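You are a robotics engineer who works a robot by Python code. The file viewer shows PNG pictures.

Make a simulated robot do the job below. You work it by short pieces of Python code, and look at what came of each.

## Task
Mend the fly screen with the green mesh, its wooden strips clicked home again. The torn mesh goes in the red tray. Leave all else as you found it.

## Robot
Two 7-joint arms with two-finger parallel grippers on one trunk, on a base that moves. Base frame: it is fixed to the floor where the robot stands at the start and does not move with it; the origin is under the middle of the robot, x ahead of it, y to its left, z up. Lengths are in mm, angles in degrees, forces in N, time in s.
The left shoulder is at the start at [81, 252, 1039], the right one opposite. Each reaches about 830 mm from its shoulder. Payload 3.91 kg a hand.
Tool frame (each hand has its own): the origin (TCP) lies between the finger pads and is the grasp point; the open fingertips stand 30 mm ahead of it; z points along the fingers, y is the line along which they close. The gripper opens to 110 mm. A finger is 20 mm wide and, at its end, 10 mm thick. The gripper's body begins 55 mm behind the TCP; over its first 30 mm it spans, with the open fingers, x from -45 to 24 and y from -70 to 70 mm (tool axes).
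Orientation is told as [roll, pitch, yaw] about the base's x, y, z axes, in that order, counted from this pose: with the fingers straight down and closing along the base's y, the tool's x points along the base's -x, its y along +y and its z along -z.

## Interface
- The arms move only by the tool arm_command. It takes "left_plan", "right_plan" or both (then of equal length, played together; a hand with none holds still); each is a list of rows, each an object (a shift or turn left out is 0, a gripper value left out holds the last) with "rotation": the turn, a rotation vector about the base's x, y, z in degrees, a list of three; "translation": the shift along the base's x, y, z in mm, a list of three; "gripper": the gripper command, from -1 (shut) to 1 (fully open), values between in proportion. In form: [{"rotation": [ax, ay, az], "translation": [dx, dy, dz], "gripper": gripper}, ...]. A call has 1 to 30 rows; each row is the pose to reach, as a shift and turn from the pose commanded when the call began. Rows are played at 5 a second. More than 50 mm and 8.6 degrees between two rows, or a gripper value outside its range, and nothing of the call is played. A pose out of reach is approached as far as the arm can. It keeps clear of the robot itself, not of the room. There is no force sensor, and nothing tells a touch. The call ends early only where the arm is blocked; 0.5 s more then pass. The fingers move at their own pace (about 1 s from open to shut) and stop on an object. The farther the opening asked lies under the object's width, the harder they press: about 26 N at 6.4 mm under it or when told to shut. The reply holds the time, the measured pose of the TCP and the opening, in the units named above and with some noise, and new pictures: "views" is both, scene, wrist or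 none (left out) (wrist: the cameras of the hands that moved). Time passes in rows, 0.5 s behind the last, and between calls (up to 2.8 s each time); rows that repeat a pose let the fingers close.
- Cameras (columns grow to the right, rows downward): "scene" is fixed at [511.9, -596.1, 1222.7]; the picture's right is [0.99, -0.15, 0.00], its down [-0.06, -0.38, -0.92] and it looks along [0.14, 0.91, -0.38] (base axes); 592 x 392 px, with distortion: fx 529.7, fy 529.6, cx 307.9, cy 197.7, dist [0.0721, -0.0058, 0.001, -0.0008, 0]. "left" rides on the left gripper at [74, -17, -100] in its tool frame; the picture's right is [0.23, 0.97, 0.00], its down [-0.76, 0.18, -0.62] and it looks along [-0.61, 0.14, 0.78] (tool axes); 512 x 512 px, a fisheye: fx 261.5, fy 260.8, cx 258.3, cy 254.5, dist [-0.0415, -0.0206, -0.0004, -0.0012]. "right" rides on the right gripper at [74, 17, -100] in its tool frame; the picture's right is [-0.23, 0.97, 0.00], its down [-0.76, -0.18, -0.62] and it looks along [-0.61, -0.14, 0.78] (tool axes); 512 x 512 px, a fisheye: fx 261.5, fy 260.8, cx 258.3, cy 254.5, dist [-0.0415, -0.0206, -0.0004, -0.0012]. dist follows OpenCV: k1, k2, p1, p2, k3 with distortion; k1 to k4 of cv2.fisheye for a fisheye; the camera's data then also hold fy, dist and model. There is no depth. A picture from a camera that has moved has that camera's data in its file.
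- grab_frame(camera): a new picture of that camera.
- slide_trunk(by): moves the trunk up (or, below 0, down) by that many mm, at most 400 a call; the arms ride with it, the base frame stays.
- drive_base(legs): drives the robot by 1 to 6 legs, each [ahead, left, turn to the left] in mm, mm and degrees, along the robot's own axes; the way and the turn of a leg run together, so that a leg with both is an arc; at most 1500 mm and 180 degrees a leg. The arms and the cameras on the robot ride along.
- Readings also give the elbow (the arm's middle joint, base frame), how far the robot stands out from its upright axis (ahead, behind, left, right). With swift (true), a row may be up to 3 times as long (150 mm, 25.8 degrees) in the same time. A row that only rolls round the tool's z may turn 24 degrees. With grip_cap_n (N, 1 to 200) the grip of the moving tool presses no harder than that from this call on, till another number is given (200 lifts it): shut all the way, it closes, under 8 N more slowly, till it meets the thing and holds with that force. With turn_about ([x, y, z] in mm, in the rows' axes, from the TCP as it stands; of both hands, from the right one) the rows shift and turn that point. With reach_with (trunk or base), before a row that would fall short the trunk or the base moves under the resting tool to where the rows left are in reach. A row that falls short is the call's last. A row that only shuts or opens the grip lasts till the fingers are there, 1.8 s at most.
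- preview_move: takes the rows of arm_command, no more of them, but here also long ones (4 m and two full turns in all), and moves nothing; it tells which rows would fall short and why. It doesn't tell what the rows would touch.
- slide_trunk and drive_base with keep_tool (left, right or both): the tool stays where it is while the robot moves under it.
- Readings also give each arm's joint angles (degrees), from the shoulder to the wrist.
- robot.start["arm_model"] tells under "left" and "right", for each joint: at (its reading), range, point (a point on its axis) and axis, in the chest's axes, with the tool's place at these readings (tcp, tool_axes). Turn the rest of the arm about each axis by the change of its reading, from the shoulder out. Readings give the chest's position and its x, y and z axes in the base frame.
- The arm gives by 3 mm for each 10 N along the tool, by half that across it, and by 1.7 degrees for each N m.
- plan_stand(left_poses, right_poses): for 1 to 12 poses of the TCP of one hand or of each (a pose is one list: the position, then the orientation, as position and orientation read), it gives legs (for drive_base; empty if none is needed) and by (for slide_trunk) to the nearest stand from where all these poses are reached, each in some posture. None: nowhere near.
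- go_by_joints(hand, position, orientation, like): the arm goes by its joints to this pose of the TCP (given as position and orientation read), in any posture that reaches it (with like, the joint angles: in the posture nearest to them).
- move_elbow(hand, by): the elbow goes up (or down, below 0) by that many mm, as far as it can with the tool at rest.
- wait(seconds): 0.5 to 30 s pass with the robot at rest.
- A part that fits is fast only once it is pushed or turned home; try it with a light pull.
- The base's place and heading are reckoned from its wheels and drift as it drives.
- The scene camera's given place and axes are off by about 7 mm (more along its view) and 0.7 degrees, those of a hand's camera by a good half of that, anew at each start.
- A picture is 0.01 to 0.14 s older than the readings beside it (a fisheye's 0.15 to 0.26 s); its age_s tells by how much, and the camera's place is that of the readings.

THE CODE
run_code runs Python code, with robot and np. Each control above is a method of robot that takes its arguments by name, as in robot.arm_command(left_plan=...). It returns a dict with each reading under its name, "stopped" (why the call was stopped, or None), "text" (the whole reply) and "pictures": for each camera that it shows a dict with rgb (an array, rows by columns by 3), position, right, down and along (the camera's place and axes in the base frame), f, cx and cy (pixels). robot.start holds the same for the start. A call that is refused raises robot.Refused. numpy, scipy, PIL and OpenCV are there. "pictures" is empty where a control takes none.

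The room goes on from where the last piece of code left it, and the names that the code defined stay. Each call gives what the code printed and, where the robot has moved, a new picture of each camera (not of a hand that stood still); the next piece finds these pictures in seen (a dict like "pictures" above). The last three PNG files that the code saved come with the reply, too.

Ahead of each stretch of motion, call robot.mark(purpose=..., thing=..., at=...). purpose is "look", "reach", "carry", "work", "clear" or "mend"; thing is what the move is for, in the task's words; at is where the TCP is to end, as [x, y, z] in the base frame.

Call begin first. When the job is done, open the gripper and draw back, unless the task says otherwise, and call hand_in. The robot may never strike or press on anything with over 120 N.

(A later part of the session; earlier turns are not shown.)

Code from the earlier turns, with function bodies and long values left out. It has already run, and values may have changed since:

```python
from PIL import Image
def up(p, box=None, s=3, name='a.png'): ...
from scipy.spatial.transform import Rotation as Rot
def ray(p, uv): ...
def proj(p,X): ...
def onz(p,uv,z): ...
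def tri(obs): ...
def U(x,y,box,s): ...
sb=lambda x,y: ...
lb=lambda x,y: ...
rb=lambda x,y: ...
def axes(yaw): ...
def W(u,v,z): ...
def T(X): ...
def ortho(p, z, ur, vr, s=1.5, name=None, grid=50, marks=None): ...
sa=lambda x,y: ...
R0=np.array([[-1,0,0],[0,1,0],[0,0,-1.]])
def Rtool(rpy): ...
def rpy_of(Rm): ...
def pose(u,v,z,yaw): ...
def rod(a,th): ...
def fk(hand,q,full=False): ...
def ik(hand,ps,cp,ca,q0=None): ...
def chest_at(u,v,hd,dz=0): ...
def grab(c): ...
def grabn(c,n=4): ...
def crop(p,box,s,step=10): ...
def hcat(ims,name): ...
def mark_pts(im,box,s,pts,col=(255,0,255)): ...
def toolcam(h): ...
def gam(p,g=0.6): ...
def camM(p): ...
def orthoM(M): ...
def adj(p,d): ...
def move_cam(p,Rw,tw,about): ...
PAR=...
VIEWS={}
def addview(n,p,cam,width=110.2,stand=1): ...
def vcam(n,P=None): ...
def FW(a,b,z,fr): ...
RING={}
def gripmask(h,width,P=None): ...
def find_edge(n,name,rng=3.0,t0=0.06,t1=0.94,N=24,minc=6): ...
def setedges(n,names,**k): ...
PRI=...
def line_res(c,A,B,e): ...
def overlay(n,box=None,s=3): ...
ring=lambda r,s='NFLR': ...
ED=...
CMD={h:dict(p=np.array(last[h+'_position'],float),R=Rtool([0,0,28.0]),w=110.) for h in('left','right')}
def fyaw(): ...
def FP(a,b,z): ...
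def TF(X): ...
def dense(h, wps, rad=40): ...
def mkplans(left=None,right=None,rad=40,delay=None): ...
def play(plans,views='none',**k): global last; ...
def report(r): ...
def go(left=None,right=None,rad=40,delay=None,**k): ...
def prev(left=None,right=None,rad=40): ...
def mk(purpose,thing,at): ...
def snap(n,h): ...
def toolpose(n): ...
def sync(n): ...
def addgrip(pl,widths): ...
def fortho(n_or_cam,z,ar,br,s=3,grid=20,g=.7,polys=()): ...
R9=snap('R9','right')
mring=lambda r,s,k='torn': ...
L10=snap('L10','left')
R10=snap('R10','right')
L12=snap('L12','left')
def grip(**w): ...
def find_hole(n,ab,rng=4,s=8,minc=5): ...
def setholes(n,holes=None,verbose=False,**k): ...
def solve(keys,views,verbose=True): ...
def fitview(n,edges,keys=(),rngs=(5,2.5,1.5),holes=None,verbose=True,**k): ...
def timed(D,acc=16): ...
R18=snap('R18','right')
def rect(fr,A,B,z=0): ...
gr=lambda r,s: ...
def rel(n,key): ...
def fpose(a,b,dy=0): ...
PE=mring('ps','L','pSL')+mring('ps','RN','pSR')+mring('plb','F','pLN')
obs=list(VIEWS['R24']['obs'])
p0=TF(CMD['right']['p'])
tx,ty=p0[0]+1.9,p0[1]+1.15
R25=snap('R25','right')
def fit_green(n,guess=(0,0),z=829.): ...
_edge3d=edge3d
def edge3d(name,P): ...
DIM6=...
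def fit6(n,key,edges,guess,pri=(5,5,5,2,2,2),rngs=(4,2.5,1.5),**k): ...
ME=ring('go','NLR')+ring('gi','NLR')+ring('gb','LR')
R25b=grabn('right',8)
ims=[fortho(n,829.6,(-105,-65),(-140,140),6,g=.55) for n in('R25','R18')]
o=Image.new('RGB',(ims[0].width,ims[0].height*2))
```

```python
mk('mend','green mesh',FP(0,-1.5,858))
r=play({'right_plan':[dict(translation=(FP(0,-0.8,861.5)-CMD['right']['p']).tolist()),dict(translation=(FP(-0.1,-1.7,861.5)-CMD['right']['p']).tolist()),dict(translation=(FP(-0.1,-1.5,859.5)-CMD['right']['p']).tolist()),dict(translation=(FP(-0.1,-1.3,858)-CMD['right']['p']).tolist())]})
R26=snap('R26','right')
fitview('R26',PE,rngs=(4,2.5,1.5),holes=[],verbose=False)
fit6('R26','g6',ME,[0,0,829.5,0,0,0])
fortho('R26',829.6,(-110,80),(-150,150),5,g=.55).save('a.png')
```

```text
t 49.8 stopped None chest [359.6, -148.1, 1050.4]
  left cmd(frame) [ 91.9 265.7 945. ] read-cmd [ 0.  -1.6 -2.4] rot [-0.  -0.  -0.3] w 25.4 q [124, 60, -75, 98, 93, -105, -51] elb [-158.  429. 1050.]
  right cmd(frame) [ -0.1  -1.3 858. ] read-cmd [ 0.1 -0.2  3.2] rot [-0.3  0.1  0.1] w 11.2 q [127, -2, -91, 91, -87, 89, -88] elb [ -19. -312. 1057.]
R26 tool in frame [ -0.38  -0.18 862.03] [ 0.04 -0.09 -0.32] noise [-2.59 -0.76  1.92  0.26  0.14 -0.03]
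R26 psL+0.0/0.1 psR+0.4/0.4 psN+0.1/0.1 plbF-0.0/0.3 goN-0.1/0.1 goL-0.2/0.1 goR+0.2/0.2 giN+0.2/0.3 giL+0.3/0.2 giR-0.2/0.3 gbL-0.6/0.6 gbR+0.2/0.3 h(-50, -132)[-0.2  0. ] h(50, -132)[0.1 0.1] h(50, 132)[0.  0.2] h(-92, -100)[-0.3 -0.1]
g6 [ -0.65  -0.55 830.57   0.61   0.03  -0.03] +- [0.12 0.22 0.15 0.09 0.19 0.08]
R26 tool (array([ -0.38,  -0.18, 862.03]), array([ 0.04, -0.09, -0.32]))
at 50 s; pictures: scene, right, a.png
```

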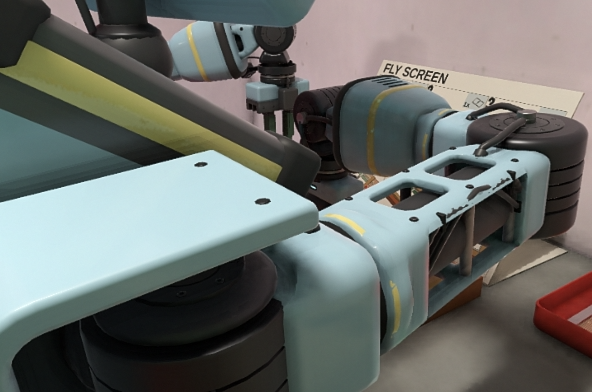

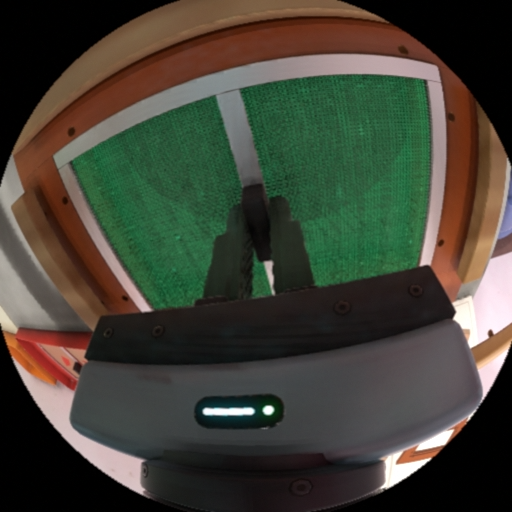

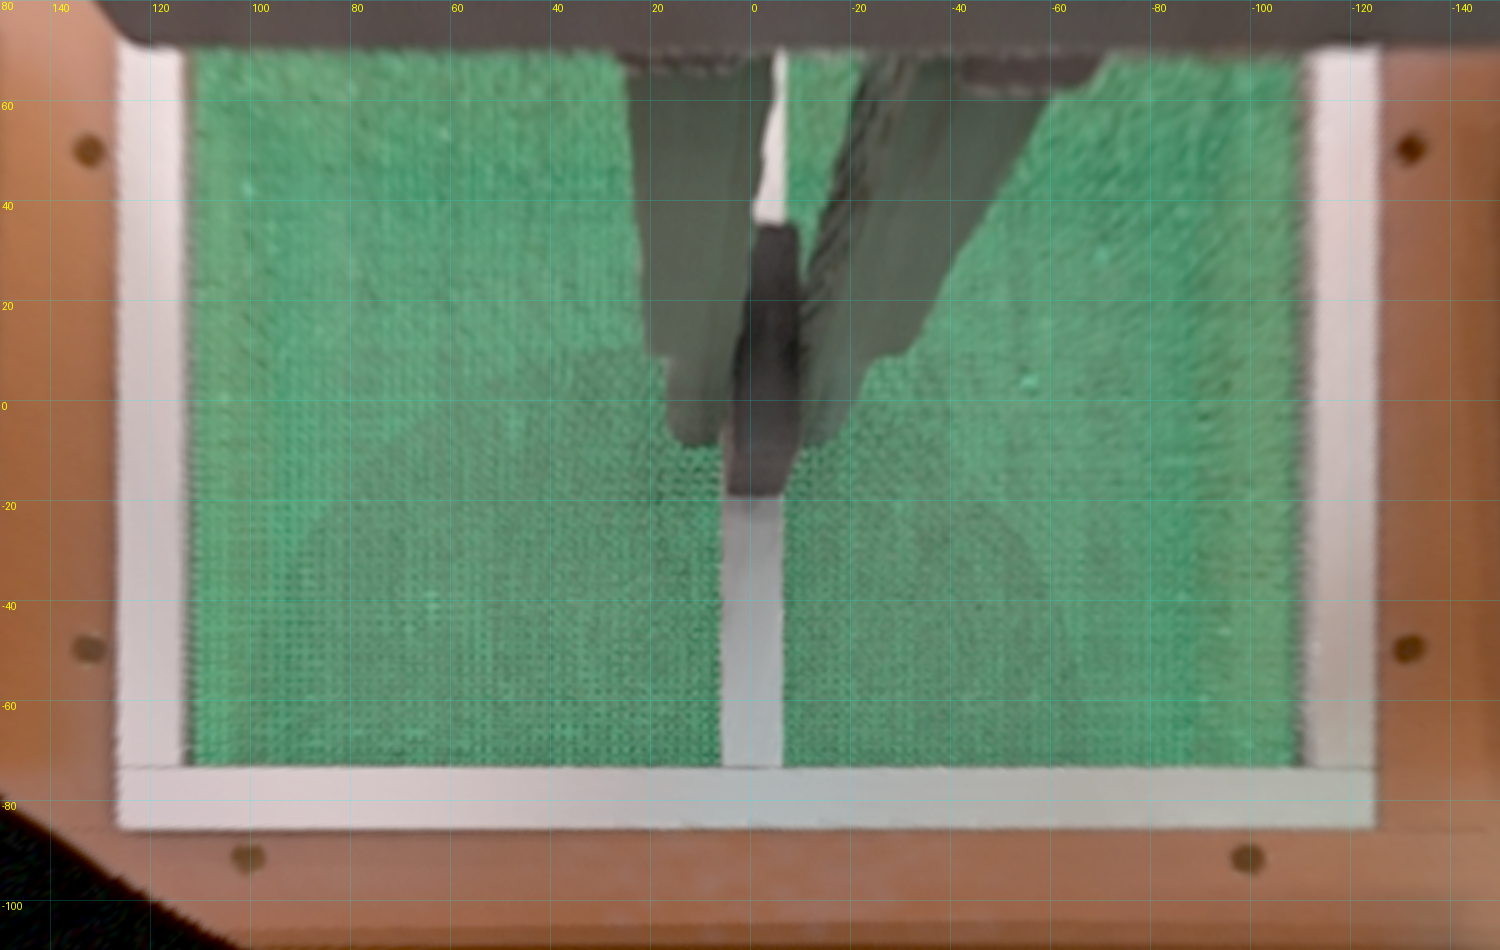

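```python
mk('work','green mesh',FP(0,-0.8,860))
r=go(right=[(FP(0.2,-0.9,853),None,None,2.5)])
R27=snap('R27','right')
fitview('R27',PE,rngs=(4,2.5,1.5),holes=[],verbose=False)
fit6('R27','g6',ME,[0,0,829.5,0,0,0])
fortho('R27',829.6,(-110,80),(-150,150),5,g=.55).save('a.png')
```

```text
t 50.5 stopped None chest [358.3, -149.2, 1050.6]
  left cmd(frame) [ 91.9 265.7 945. ] read-cmd [-0.7 -2.3 -2.2] rot [ 0.1 -0.  -0.3] w 25.4 q [124, 60, -75, 98, 93, -105, -51] elb [-158.  429. 1050.]
  right cmd(frame) [  0.2  -0.9 853. ] read-cmd [ 0.  -0.7  8.2] rot [-0.3  0.1  0.1] w 11.2 q [126, -2, -91, 90, -87, 89, -88] elb [ -19. -312. 1057.]
R27 tool in frame [  0.45  -0.36 860.37] [-0.08 -0.06 -0.3 ] noise [-1.81 -0.57  0.26  0.06  0.06 -0.01]
R27 psL-0.0/0.0 psR+0.1/0.3 psN+0.2/0.1 plbF+0.0/0.2 goN+0.1/0.1 goL-0.2/0.1 goR+0.2/0.1 giN-0.1/0.3 giL+0.3/0.3 giR-0.2/0.2 gbL-0.7/0.6 gbR+0.3/0.3 h(-50, -132)[-0.   0.1] h(-50, 132)[-0.1  0. ] h(50, -132)[0.3 0.1] h(50, 132)[-0.   0.1] h(-92, -100)[-0.1 -0. ]
g6 [  0.29  -0.72 828.93   0.02   0.01   0.01] +- [0.1  0.2  0.14 0.09 0.19 0.07]
R27 tool (array([  0.45,  -0.35, 860.37]), array([-0.08, -0.06, -0.3 ]))
at 51 s; pictures: scene, a.png
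```

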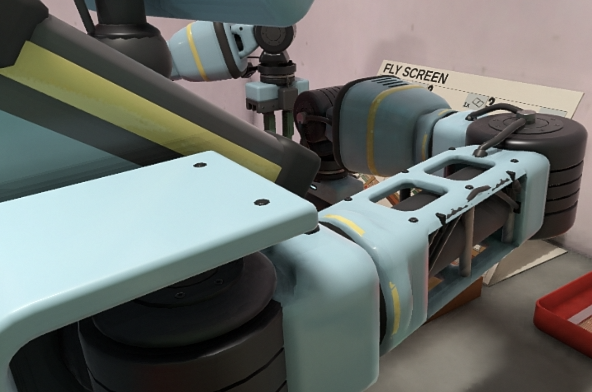

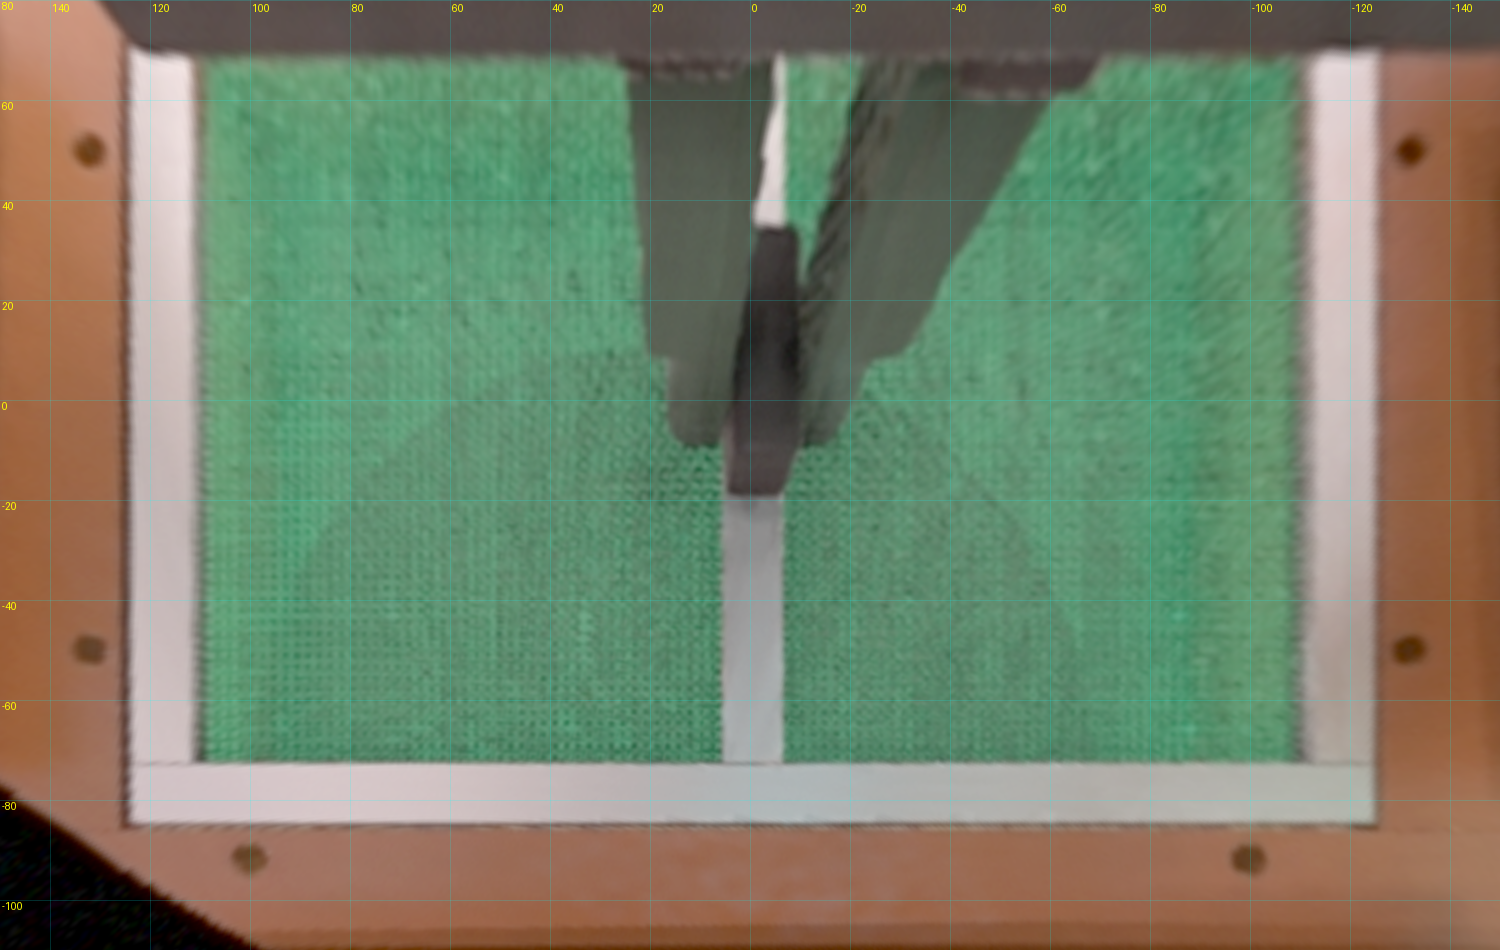

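```python
def steps(h,pts,**k):
    return play({h+'_plan':[dict(translation=(np.array(p)-CMD[h]['p']).tolist()) for p in pts]},**k)
r=steps('right',[FP(0.2,-0.7,859),FP(0.2,-0.5,862),FP(0.2,-0.5,862.7)])
R28=snap('R28','right')
fitview('R28',PE,rngs=(4,2.5,1.5),holes=[],verbose=False)
fit6('R28','g6',ME,[0,0,829.5,0,0,0])
```

```text
t 51.4 stopped None chest [358.9, -147.8, 1050.2]
  left cmd(frame) [ 91.9 265.7 945. ] read-cmd [-0.5 -0.7 -1.2] rot [-0.  -0.  -0.3] w 25.4 q [124, 60, -75, 98, 93, -105, -51] elb [-158.  429. 1050.]
  right cmd(frame) [  0.2  -0.5 862.7] read-cmd [ 0.8  1.3 -0.8] rot [-0.2  0.1  0.1] w 11.2 q [127, -2, -91, 90, -87, 89, -88] elb [ -17. -307. 1058.]
R28 tool in frame [  1.23   0.78 861.82] [ 0.01  0.03 -0.33] noise [-1.66 -0.6  -0.85  0.02  0.01 -0.06]
R28 psL-0.0/0.1 psR+0.1/0.3 psN+0.2/0.0 plbF-0.0/0.2 goN-0.1/0.1 goL-0.2/0.1 goR+0.2/0.1 giN+0.1/0.3 giL+0.2/0.3 giR-0.2/0.1 gbL-0.6/0.5 gbR+0.2/0.2 h(-50, -132)[-0.1  0.1] h(-50, 132)[-0.1 -0. ] h(50, -132)[0.4 0.2] h(50, 132)[-0.   0.2] h(-92, -100)[-0.2 -0.1]
g6 [  0.91   0.44 830.37   0.08   0.14  -0.01] +- [0.1  0.2  0.14 0.09 0.18 0.07]
R28 tool (array([  1.23,   0.78, 861.82]), array([ 0.01,  0.03, -0.33]))
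at 51 s; pictures: scene
```

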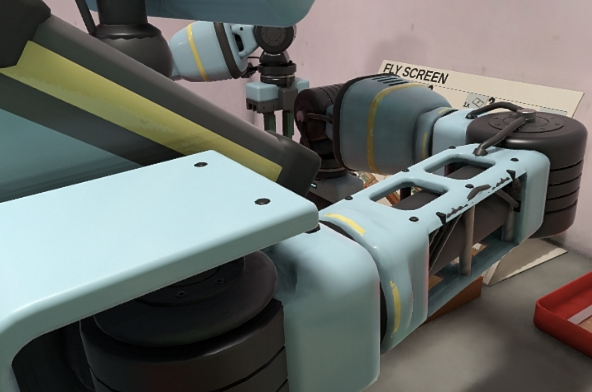

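```python
for n in('R15','R16','R17'):
    fitview(n,PE,rngs=(3,1.5),holes=[],verbose=False); fit6(n,'t6',ME,[0,0,829,0,0,0],rngs=(2.5,1.5))
```

```text
R15 tool in frame [ -1.09   1.41 890.67] [-0.26  0.28  0.17] noise [-2.05 -0.5  -0.05  0.04  0.07  0.03]
R15 psL+0.1/0.1 psR-0.0/0.3 psN+0.0/0.3 plbF+0.0/0.1 goN+0.2/0.1 goL-0.1/0.1 goR+0.1/0.0 giN-0.3/0.3 giL+0.1/0.1 giR-0.2/0.1 gbL-0.1/0.4 gbR+0.3/0.4 h(-50, -132)[-0.   0.1] h(-50, 132)[-0.1  0.1] h(50, -132)[0.3 0. ] h(50, 132)[-0.   0.1] h(-92, -100)[-0.1 -0.2] h(-92, 100)[-0.1 -0.1]
t6 [ -0.15  -0.12 829.11   0.09  -0.07  -0.01] +- [0.12 0.18 0.16 0.11 0.19 0.07]
R15 tool (array([ -1.09,   1.41, 890.67]), array([-0.26,  0.28,  0.17]))
R16 tool in frame [ -0.33  -0.77 862.14] [ 0.41 -0.25 -0.38] noise [-1.28 -1.23  0.83  0.12  0.09 -0.09]
R16 psL+0.0/0.1 psR+0.1/0.4 psN+0.4/0.3 plbF-0.0/0.2 goN+0.3/0.1 goL-0.2/0.1 goR+0.1/0.1 giN-0.3/0.2 giL+0.2/0.1 giR-0.1/0.2 gbL+0.1/0.4 gbR+0.0/0.5 h(-50, -132)[-0.   0.1] h(-50, 132)[-0.1  0.1] h(50, -132)[ 0.2 -0.1] h(50, 132)[0.  0.1] h(-92, -100)[-0.2  0.1]
t6 [ -0.05  -0.86 829.11   0.01  -0.04  -0.  ] +- [0.11 0.19 0.14 0.09 0.18 0.07]
R16 tool (array([ -0.33,  -0.77, 862.14]), array([ 0.41, -0.25, -0.38]))
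R17 tool in frame [ -0.42   1.17 922.48] [ 0.37 -0.21 -0.11] noise [-2.03 -0.17 -3.39  0.08  0.03  0.05]
R17 psL+0.0/0.1 psR-0.0/0.2 psN+0.0/0.2 plbF+0.1/0.1 goN+0.0/0.1 goL-0.1/0.1 goR+0.1/0.1 giN-0.1/0.5 giL+0.0/0.1 giR-0.1/0.1 gbL-0.1/0.5 gbR+0.1/0.2 h(-50, -132)[ 0.3 -0.1] h(-50, 132)[-0.  -0.3] h(50, -132)[0.2 0. ] h(50, 132)[-0.2  0.2] h(-92, -100)[-0.  -0.3] h(-92, 100)[-0.3  0. ] h(92, -100)[0.3 0.1] h(92, 100)[-0.   0.2]
t6 [  0.17  -0.54 829.35   0.09  -0.07   0.14] +- [0.13 0.17 0.2  0.14 0.23 0.08]
R17 tool (array([ -0.42,   1.17, 922.48]), array([ 0.37, -0.21, -0.11]))
at 51 s; pictures: none, as the robot has not moved
```

```python
mk('clear','green mesh',FP(0,0,860))
d=lambda h,p:(np.array(p)-CMD[h]['p']).tolist()
r=play({'right_plan':[dict(translation=d('right',FP(-0.5,-0.9,860.3)),gripper=-1),dict(translation=d('right',FP(-0.5,-0.9,859.5)),gripper=-1),dict(translation=d('right',FP(-0.5,-0.9,859.5)),gripper=30/55-1)]})
R29=snap('R29','right')
fitview('R29',PE,rngs=(4,2.5,1.5),holes=[],verbose=False)
fit6('R29','g6',ME,[0,0,829.5,0,0,0])
wl=[(FP(92,15,925),None,None),(FP(92,0,880),None,None,18)]
wr=[(FP(-0.5,-0.9,912),None,36,22),(FP(-112,0,918),fyaw()-84,48),(FP(-121.4,0,903),fyaw()-90,48)]
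pl=mkplans(wl,wr,18,delay={'left':4})
for a,b in zip(pl['left_plan'],pl['right_plan']):
    print(TF(CMD['left']['p']+a['translation']).round(),round(a['rotation'][2]),TF(CMD['right']['p']+b['translation']).round(),round(b['rotation'][2]))
```

```text
t 52.3 stopped None chest [358.9, -147.9, 1050.3]
  left cmd(frame) [ 91.9 265.7 945. ] read-cmd [-0.5 -0.7 -1.3] rot [-0.  -0.  -0.3] w 25.4 q [124, 60, -75, 98, 93, -105, -51] elb [-158.  429. 1050.]
  right cmd(frame) [ -0.5  -0.9 859.5] read-cmd [1.1 0.7 0.2] rot [-0.2  0.1  0.2] w 30.5 q [126, -2, -91, 91, -87, 88, -88] elb [ -18. -308. 1056.]
R29 tool in frame [  0.18   0.05 860.38] [ 0.03 -0.08 -0.26] noise [-1.67  0.55 -0.61 -0.03  0.02 -0.03]
R29 psL-0.1/0.1 psR+0.2/0.4 psN+0.2/0.1 plbF-0.0/0.1 goN-0.0/0.1 goL-0.2/0.0 goR+0.2/0.1 giN+0.1/0.4 giL+0.3/0.4 giR-0.2/0.1 gbL-0.8/0.9 gbR+0.2/0.2 h(-50, -132)[-0.1  0.1] h(-50, 132)[0.  0.1] h(50, -132)[0.2 0.2] h(50, 132)[0. 0.] h(-92, -100)[-0.1 -0. ]
g6 [ -0.67  -0.43 829.02   0.14   0.03   0.06] +- [0.1  0.19 0.14 0.09 0.18 0.07]
R29 tool (array([  0.18,   0.05, 860.38]), array([ 0.03, -0.08, -0.26]))
[ 92. 266. 945.] 0 [ -0.  -1. 871.] 0
[ 92. 266. 945.] 0 [ -0.  -1. 893.] 0
[ 92. 266. 945.] 0 [ -6.  -1. 909.] -4
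[ 92. 266. 945.] 0 [-15.  -1. 913.] -11
[ 92. 257. 944.] 0 [-24.  -1. 913.] -18
[ 92. 236. 943.] 0 [-34.  -1. 914.] -26
[ 92. 204. 940.] 0 [-44.  -1. 914.] -33
[ 92. 169. 937.] 0 [-54.  -0. 915.] -41
[ 92. 133. 934.] 0 [-64.  -0. 915.] -48
[ 92.  98. 932.] 0 [-74.  -0. 916.] -56
[ 92.  62. 929.] 0 [-84.  -0. 917.] -63
[ 92.  28. 926.] 0 [-94.  -0. 917.] -71
[ 92.  11. 912.] 0 [-104.   -0.  917.] -78
[ 92.   6. 897.] 0 [-113.   -0.  914.] -85
[ 92.   2. 885.] 0 [-119.   -0.  907.] -88
[ 92.   0. 881.] 0 [-121.   -0.  904.] -89
[ 92.   0. 880.] 0 [-121.   -0.  903.] -90
at 52 s; pictures: scene, right
```

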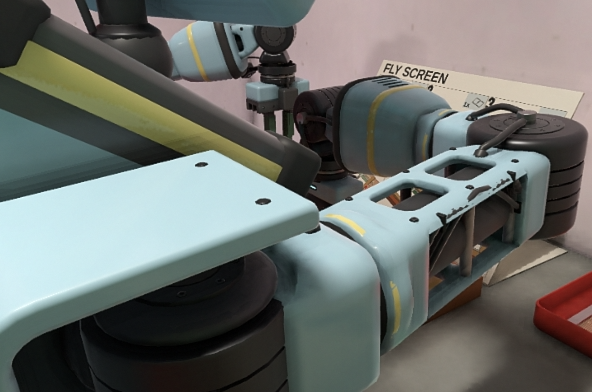

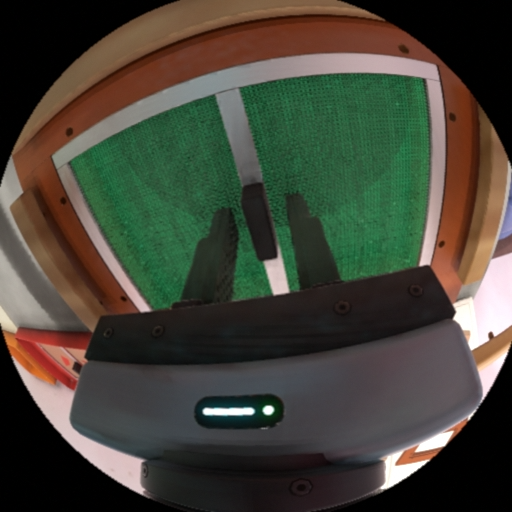

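```python
PAR['new']=fpose(*PAR['g6'][:2],PAR['g6'][5])
wl=[(FP(92,0,925),None,None),(FP(92,0,880),None,None,18)]
mk('carry','long wooden strips',FP(92,0,862))
r=go(wl,wr,rad=18,delay={'left':3})
L30=snap('L30','left'); R30=snap('R30','right')
nr=lambda r,s:mring(r,s,'new')
fitview('L10',ring('ft','F')+ring('so','F')+ring('si','F')+mring('mi','L')+mring('mb','R'))
fitview('R10',ring('ft','N')+ring('so','N')+ring('si','N')+mring('mi','L')+mring('mb','R'))
fitview('L30',ring('ft','F')+nr('mi','LF')+nr('mo','LN')+nr('mb','R'),holes=[])
fitview('R30',nr('mi','LN')+nr('mo','LNF')+nr('mb','R'),holes=[])
overlay('L30',(0,0,420,320),3).save('a.png'); overlay('R30',(100,0,512,320),3).save('b.png')
```

```text
t 56.1 stopped None chest [359.2, -148.6, 1049.8]
  left cmd(frame) [ 92.   0. 880.] read-cmd [ 0.3 -0.3 -2.1] rot [ 0.1  0.  -0.3] w 25.4 q [121, 26, -82, 97, 89, -98, -20] elb [ -37.  279. 1029.]
  right cmd(frame) [-121.4   -0.   903. ] read-cmd [ 0.   1.8 -1.4] rot [-0.2 -0.1  0.4] w 48.0 q [138, -4, -90, 109, -77, 85, 22] elb [ -25. -290. 1117.]
L10 ftF-0.1/0.3 soF-0.1/0.1 siF+0.3/0.2 miL-0.1/0.2 mbR+0.1/0.3
L10 tool in frame [ 91.3    0.04 861.95] [  0.16   0.01 -90.13] noise [ 0.52  1.08  0.22  0.06 -0.11  0.06]
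R10 ftN+0.2/0.1 soN-0.4/0.1 siN+0.2/0.2 miL-0.0/0.2 mbR+0.0/0.5
R10 tool in frame [-91.57   0.69 863.  ] [ -0.01  -0.1  -90.27] noise [ 0.64  2.14 -0.63  0.01  0.08  0.03]
L30 ftF-0.0/0.3 miL+0.1/0.2 miF-0.0/0.1 moL-0.1/0.1 moN+0.0/0.1 mbR+0.1/0.2
L30 tool in frame [ 91.54   0.1  878.17] [  0.11  -0.03 -90.17] noise [ 1.34  1.46 -0.1  -0.01 -0.02 -0.02]
R30 miL-0.1/0.1 miN+0.1/0.4 moL-0.0/0.1 moN-0.2/0.2 moF+0.0/0.1 mbR-0.0/0.1 h(-92, 100)[-0.1 -0.1] h(92, -100)[-0.1  0.1]
R30 tool in frame [-118.64    1.64  904.44] [  0.1   -0.09 -89.91] noise [ 0.72  1.42  0.85  0.03 -0.03 -0.12]
at 56 s; pictures: scene, right, left, a.png, b.png
```

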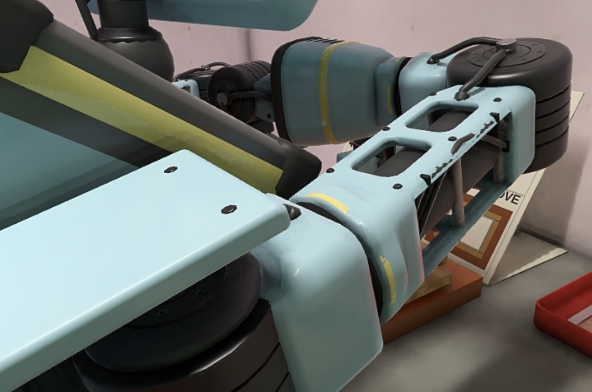

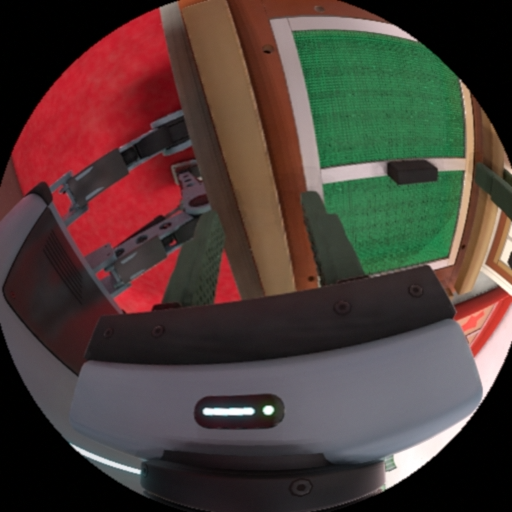

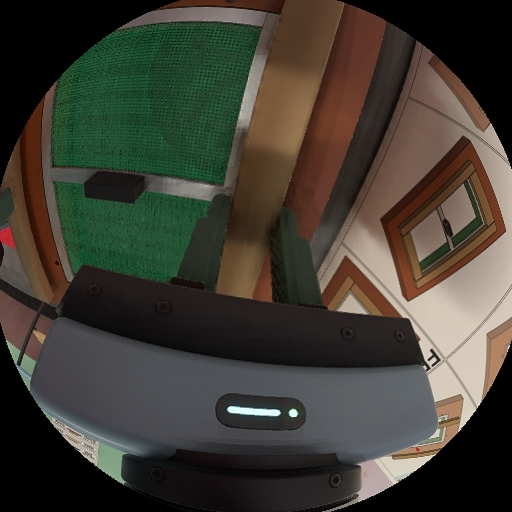

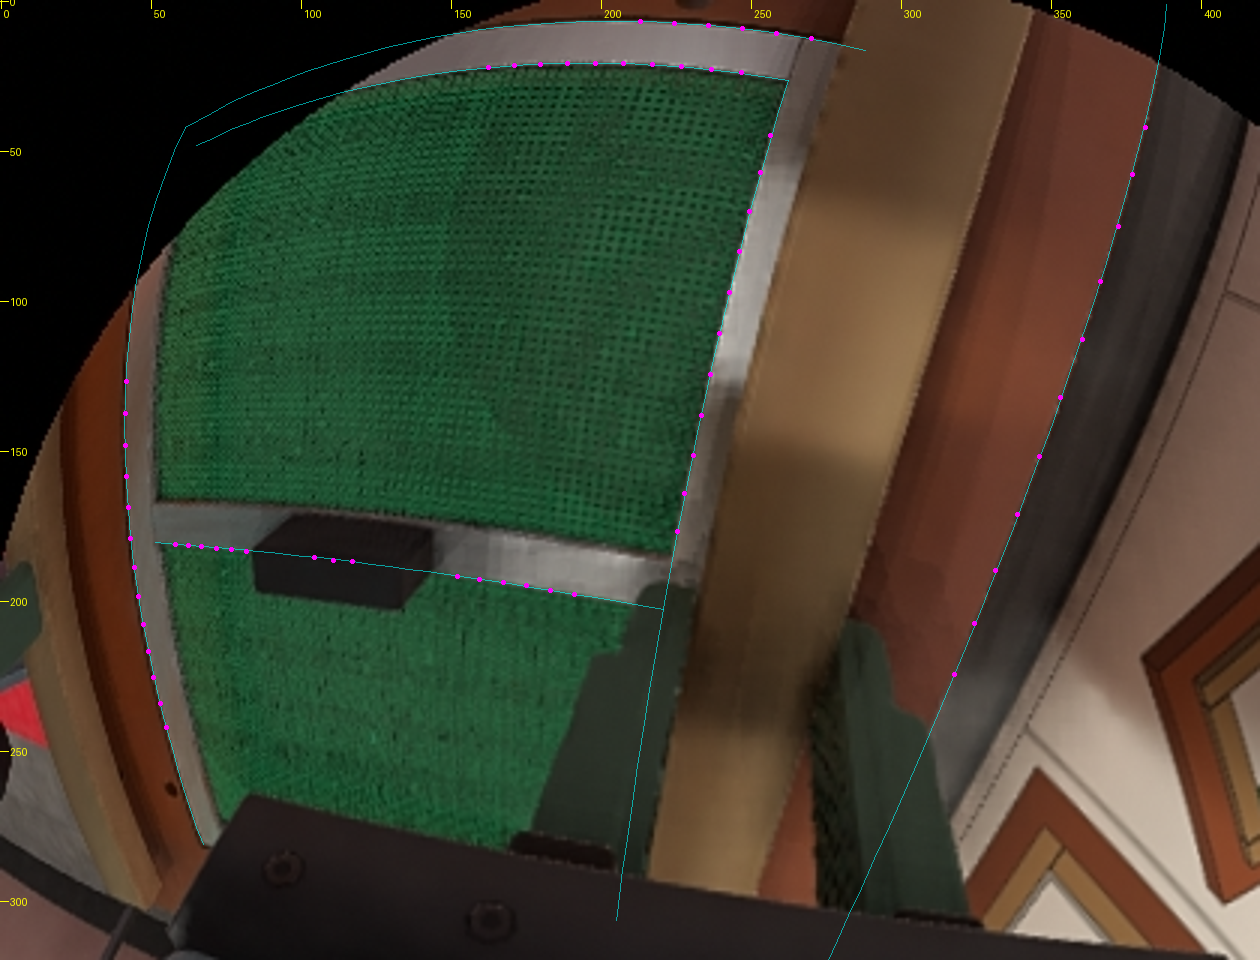

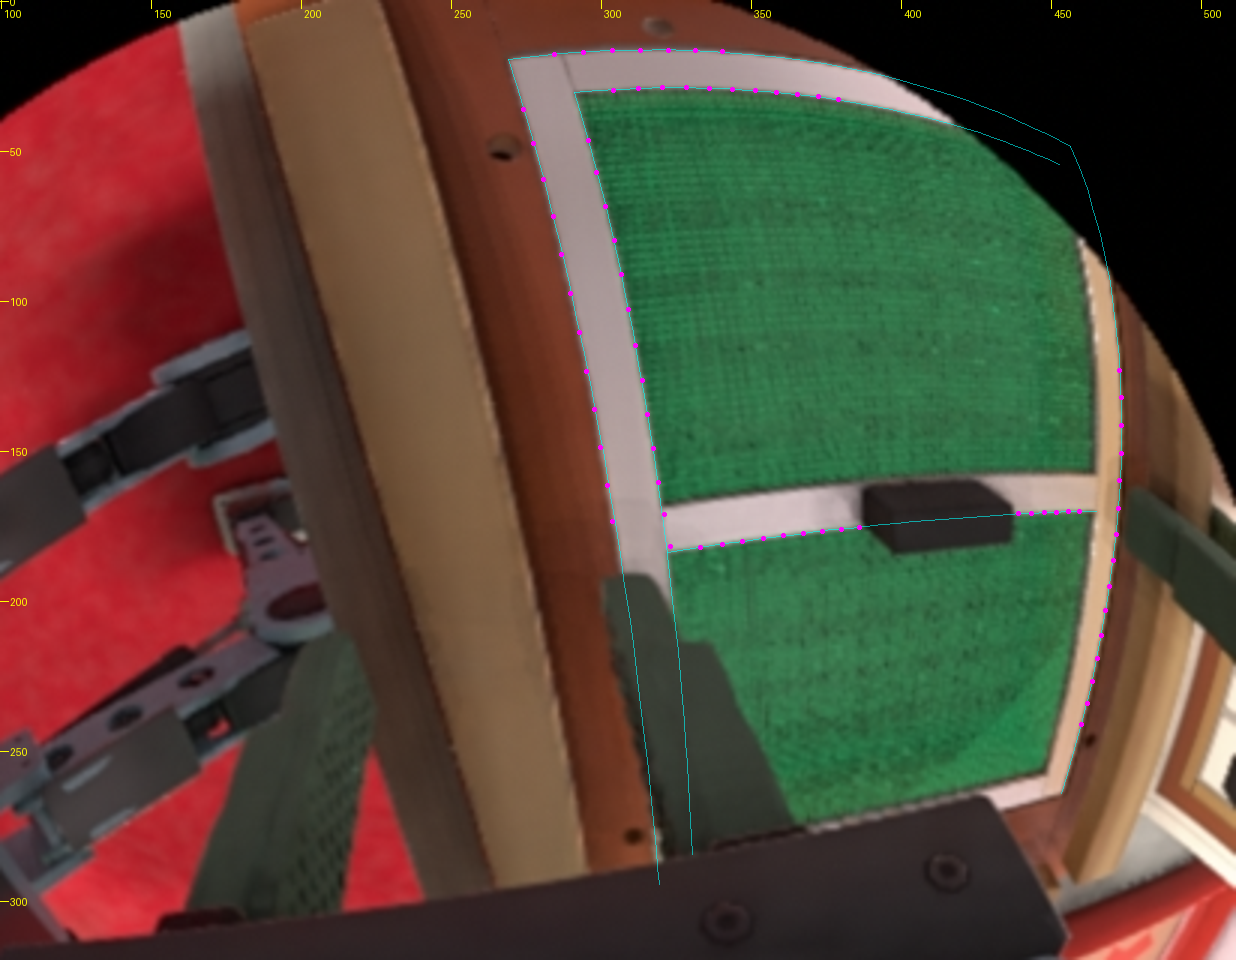

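```python
hcat([crop(gam(L10,.6),(200,0,360,300),4,50),crop(gam(L12,.6),(200,0,360,300),4,50),crop(gam(L30,.6),(200,0,360,300),4,50)],'a.png')
LE=ring('l','NF')
def inhand(n,key):
    p,Rm=toolpose(n); q=PAR[key]; X=FP(*q[:3]); Ro=Rot.from_euler('z',fyaw(),degrees=True).as_matrix()@Rot.from_euler('xyz',q[3:],degrees=True).as_matrix()
    Rn=Rm@R0; rv=Rot.from_matrix(Rn.T@Ro).as_euler('xyz',degrees=True); print(n,key,'in hand',Rn.T@(X-p),rv)
VIEWS['L10']['obs']=[o for o in VIEWS['L10']['obs'] if o[0][0] not in('so','si')]
fit6('L10','f6',LE,[92,0,844.1,0,0,0],pri=(2,.01,.5,.3,.1,1),rngs=(2.5,1.5)); inhand('L10','f6')
fit6('L30','f6',LE,[92.2,0,860.3,0,0,0],pri=(2,.01,.5,.3,.1,1),rngs=(2.5,1.5)); inhand('L30','f6')
fit6('R30','n6',LE+ring('l','L'),[-121.4,0.2,853.6,0,0,0],pri=(2,3,.4,.05,.05,1),rngs=(3,1.5))
fortho('R30',853.6,(-150,-70),(-110,170),6).save('b.png')
fortho('R9',844.1,(-120,-40),(-110,170),6).save('c.png')
```

```text
L10 ftF+0.0/0.3 miL-0.1/0.2 mbR+0.0/0.3 lN+0.1/0.2 lF-0.1/0.1
f6 [ 91.87  -0.   843.75  -0.12   0.    -0.05] +- [0.26 0.01 0.41 0.26 0.1  0.14]
L10 tool (array([ 91.49,   0.06, 861.78]), array([  0.1 ,  -0.  , -90.13]))
L10 f6 in hand [  0.06   0.35 -18.03] [-0.11  0.1  90.08]
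L30 ftF-0.0/0.3 miL+0.0/0.2 miF-0.0/0.1 moL-0.1/0.1 moN+0.0/0.1 mbR+0.1/0.2 lN+0.1/0.4 lF-0.1/0.1
f6 [ 91.86  -0.   859.99  -0.1    0.    -0.29] +- [0.19 0.01 0.41 0.26 0.1  0.13]
L30 tool (array([ 91.52,   0.1 , 878.22]), array([  0.12,  -0.03, -90.17]))
L30 f6 in hand [  0.09   0.3  -18.23] [-0.07  0.12 89.89]
R30 miL-0.1/0.1 miN+0.1/0.4 moL-0.0/0.1 moN-0.2/0.2 moF+0.0/0.1 mbR-0.1/0.1 lN-0.2/0.1 lF+0.2/0.2 h(-92, 100)[-0.1 -0.1] h(92, -100)[-0.1  0.1]
n6 [-120.59    0.2   853.87    0.      0.     -0.01] +- [0.16 3.   0.38 0.05 0.05 0.11]
R30 tool (array([-118.69,    1.65,  904.27]), array([  0.15,  -0.09, -89.91]))
at 56 s; pictures: a.png, b.png, c.png
```

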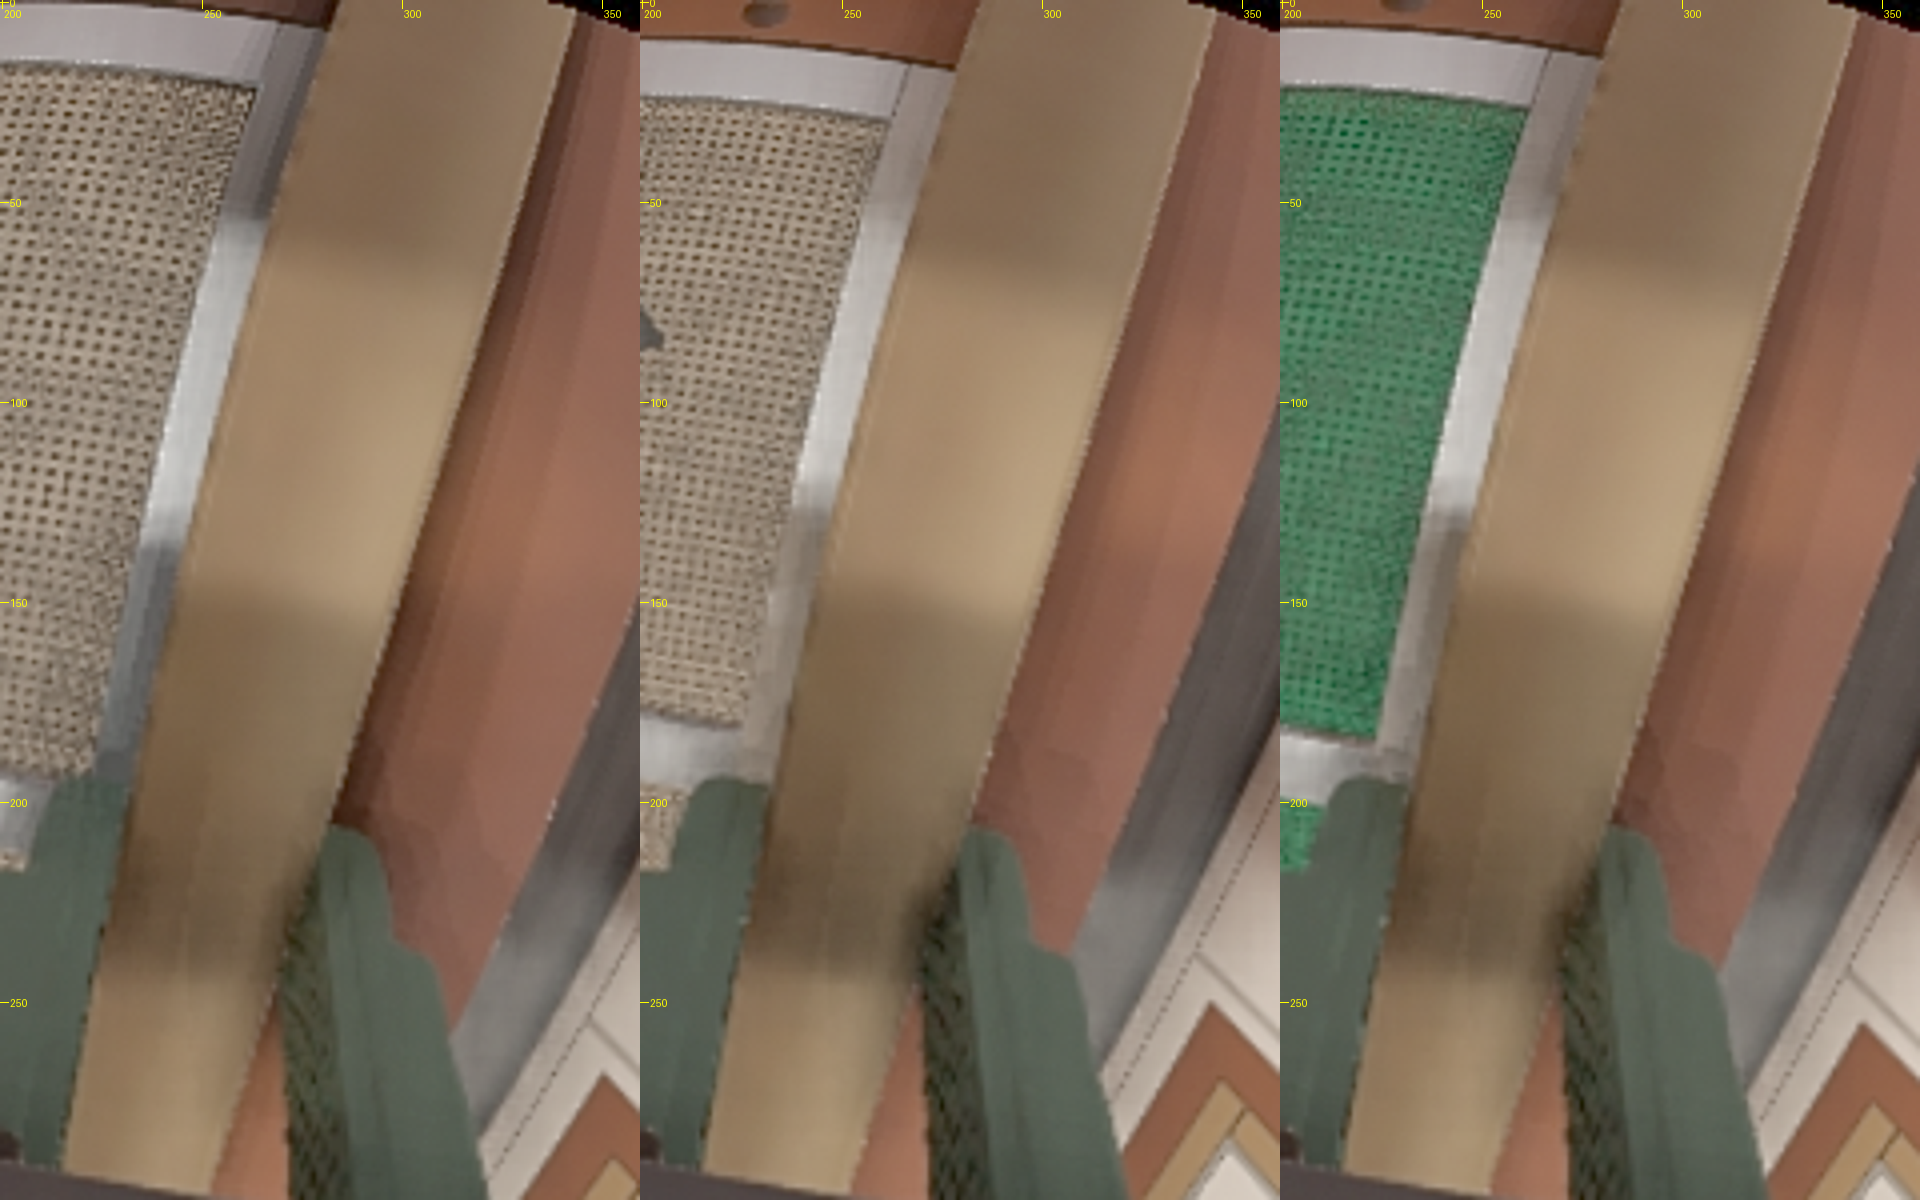

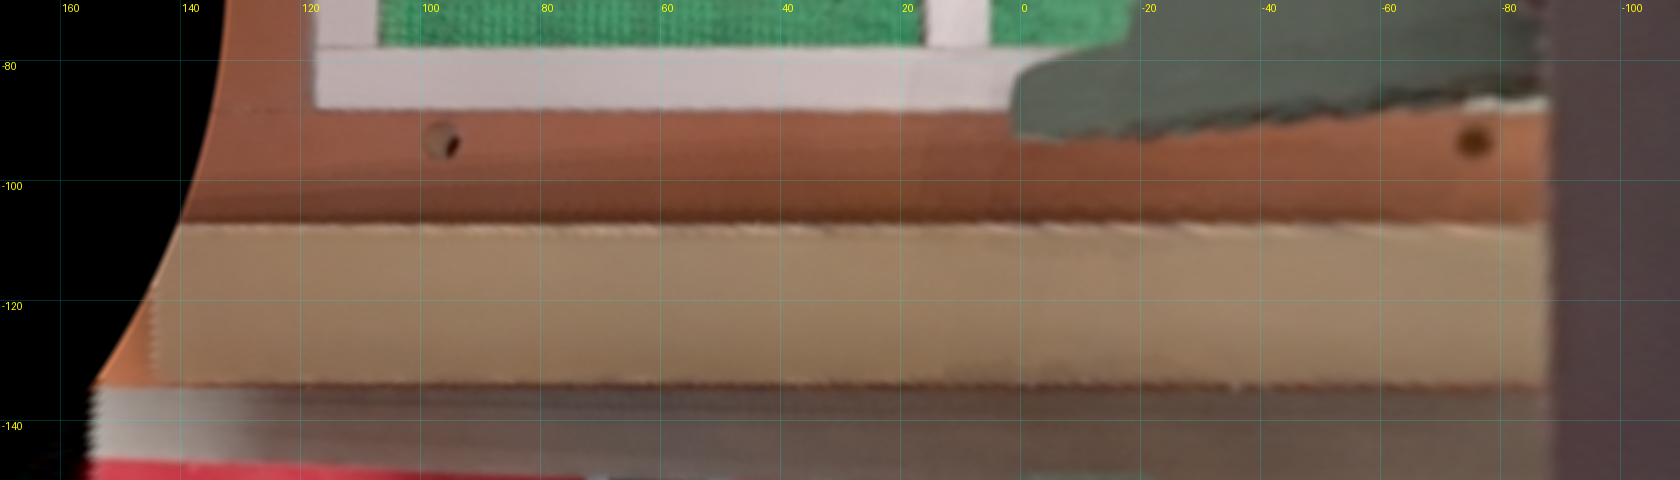

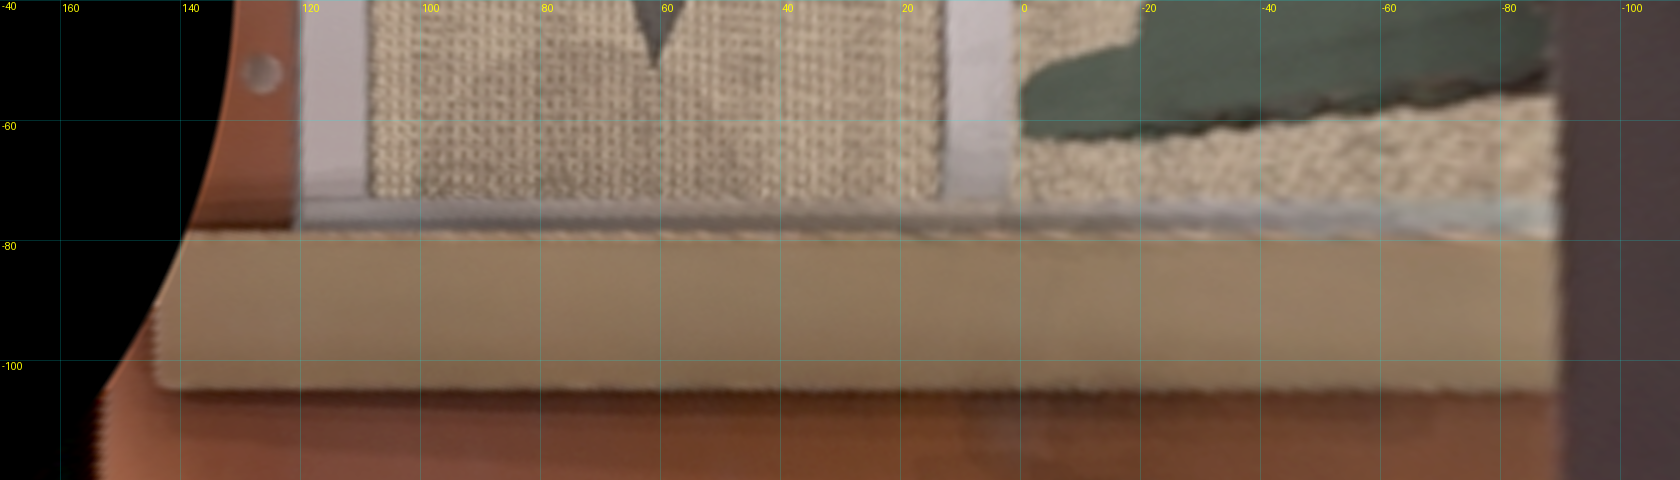

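```python
sync('L30'); sync('R30'); CMD['right']['p'][2]=903.2; CMD['left']['p'][2]=878.0
lr=rpy_of(CMD['left']['R'])+[0,0,0.2]; lp=TF(CMD['left']['p'])
pl=mkplans([(FP(lp[0],lp[1],866),lr,None,4)],[(FP(-120.8,0,871.5),fyaw()-90.2,38,14)])
r=play(addgrip(pl,{'right':0}))
L31=snap('L31','left'); R31=snap('R31','right')
EL=ring('ft','F')+nr('mi','LF')+nr('mo','LN')+nr('mb','R'); ER=nr('mi','LN')+nr('mo','LNF')+nr('mb','R')
fitview('L31',EL,holes=[]); fitview('R31',ER,holes=[])
fit6('R31','n6',LE,[-120.8,0,853.7,0,0,0],pri=(2,.01,.4,.3,.05,1),rngs=(3,1.5)); inhand('R31','n6')
```

```text
t 57.7 stopped None chest [359.2, -148.6, 1049.8]
  left cmd(frame) [ 91.5   0.1 866. ] read-cmd [-0.7  0.2 -0.8] rot [-0.   0.1 -0.2] w 25.4 q [120, 26, -82, 97, 88, -97, -20] elb [ -37.  277. 1025.]
  right cmd(frame) [-120.8    0.   871.5] read-cmd [-1.5 -1.8  0. ] rot [-0.1  0.3  0.2] w 25.2 q [135, -4, -93, 110, -81, 82, 24] elb [ -25. -291. 1098.]
L31 ftF+0.2/0.4 miL+0.0/0.2 miF-0.1/0.1 moN+0.1/0.1 mbR+0.0/0.3
L31 tool in frame [ 91.53   0.44 865.72] [  0.11  -0.11 -90.16] noise [ 0.14  1.84  0.05 -0.07  0.07 -0.01]
R31 miL-0.1/0.1 miN+0.1/0.4 moN-0.2/0.3 moF+0.0/0.4 mbR-0.0/0.1 h(-92, 100)[-0.2 -0.1]
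R31 tool in frame [-121.85    0.71  871.99] [ -0.32   0.17 -90.31] noise [-0.05  1.75  0.11  0.02  0.    0.01]
R31 miL-0.0/0.1 miN+0.1/0.4 moN-0.1/0.3 moF+0.0/0.4 mbR-0.1/0.1 lN-0.2/0.1 lF+0.2/0.1 h(-92, 100)[-0.2 -0.1]
n6 [-122.09   -0.    854.03    0.18    0.     -0.05] +- [0.19 0.01 0.35 0.26 0.05 0.13]
R31 tool (array([-121.87,    0.74,  871.82]), array([ -0.27,   0.16, -90.31]))
R31 n6 in hand [  0.79  -0.13 -17.79] [ 0.02 -0.27 90.27]
at 58 s; pictures: scene, right, left
```

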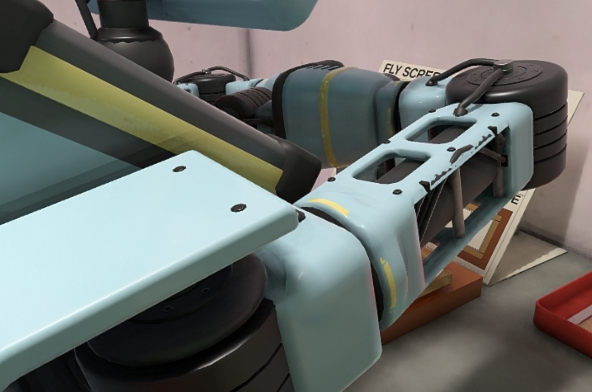

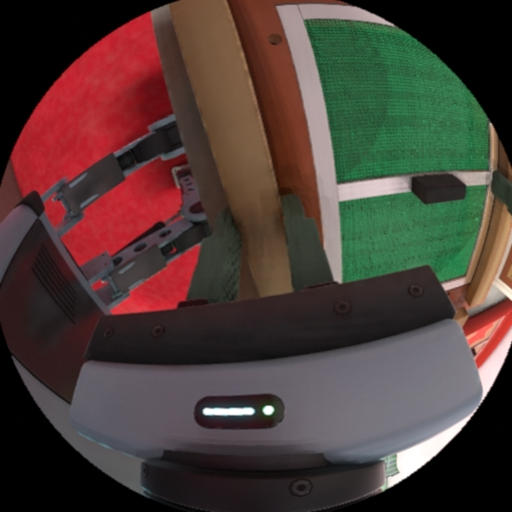

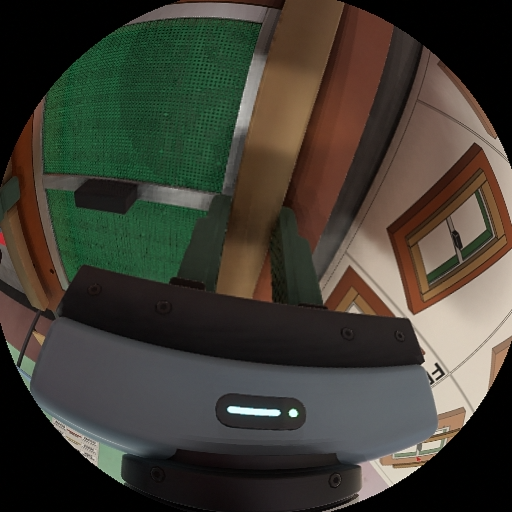

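```python
mk('work','far long wooden strip',FP(92,0,862))
CMD['right']['p']=FP(-121.85,0.7,871.8)
r=go(left=[(FP(lp[0],lp[1],853.5),None,None,2.5)],right=[(FP(-121.85,0.7,882),None,None,12),(FP(-91.8,0.7,882),None,None,16),(FP(-91.8,0.7,877),None,None,8)],rad=6)
L32=snap('L32','left'); R32=snap('R32','right')
fitview('L32',EL); fit6('L32','f6',LE,[92,0,844.1,0,0,0],pri=(2,.01,2,.3,.1,1),rngs=(2.5,1.5)); inhand('L32','f6')
fitview('R32',ring('ft','N')+nr('mi','LN')+nr('mo','LF')+nr('mb','R'))
hcat([crop(gam(R9,.7),(432,100,512,320),6,50),crop(gam(R10,.7),(432,100,512,320),6,50),crop(gam(R32,.7),(432,100,512,320),6,50)],'a.png')
```

```text
t 59.2 stopped None chest [357.8, -147.2, 1053.4]
  left cmd(frame) [ 91.5   0.1 853.5] read-cmd [ 0.6 -0.9  8.5] rot [ 0.2 -0.1 -0.2] w 25.4 q [119, 26, -82, 97, 86, -96, -20] elb [ -40.  276. 1021.]
  right cmd(frame) [-91.8   0.7 877. ] read-cmd [-1.7 -0.5  0.8] rot [-0.   0.2  0.2] w 25.2 q [134, -3, -94, 106, -81, 82, 18] elb [ -24. -297. 1102.]
L32 ftF+0.0/0.3 miL-0.0/0.3 miF-0.1/0.2 moN+0.1/0.1 mbR+0.1/0.1
L32 tool in frame [ 91.33   0.11 861.86] [  0.24  -0.07 -90.11] noise [ 1.73  2.5  -0.41 -0.06 -0.    0.07]
L32 ftF+0.0/0.3 miL-0.0/0.3 miF-0.1/0.2 moN+0.1/0.1 mbR+0.1/0.1 lN-0.0/0.2 lF+0.0/0.2
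f6 [ 91.84   0.   843.24   0.06   0.    -0.13] +- [0.22 0.01 0.67 0.29 0.1  0.14]
L32 tool (array([ 91.33,   0.12, 861.87]), array([  0.24,  -0.08, -90.11]))
L32 f6 in hand [  0.09   0.43 -18.64] [ 0.14  0.25 89.99]
R32 ftN-0.1/0.1 miL+0.3/0.2 miN+0.0/0.1 moL-0.2/0.1 mbR-0.1/0.3
R32 tool in frame [-92.12   1.63 878.65] [ -0.17   0.12 -90.34] noise [ 0.15  1.88  0.85  0.04 -0.05  0.02]
at 59 s; pictures: scene, right, left, a.png
```

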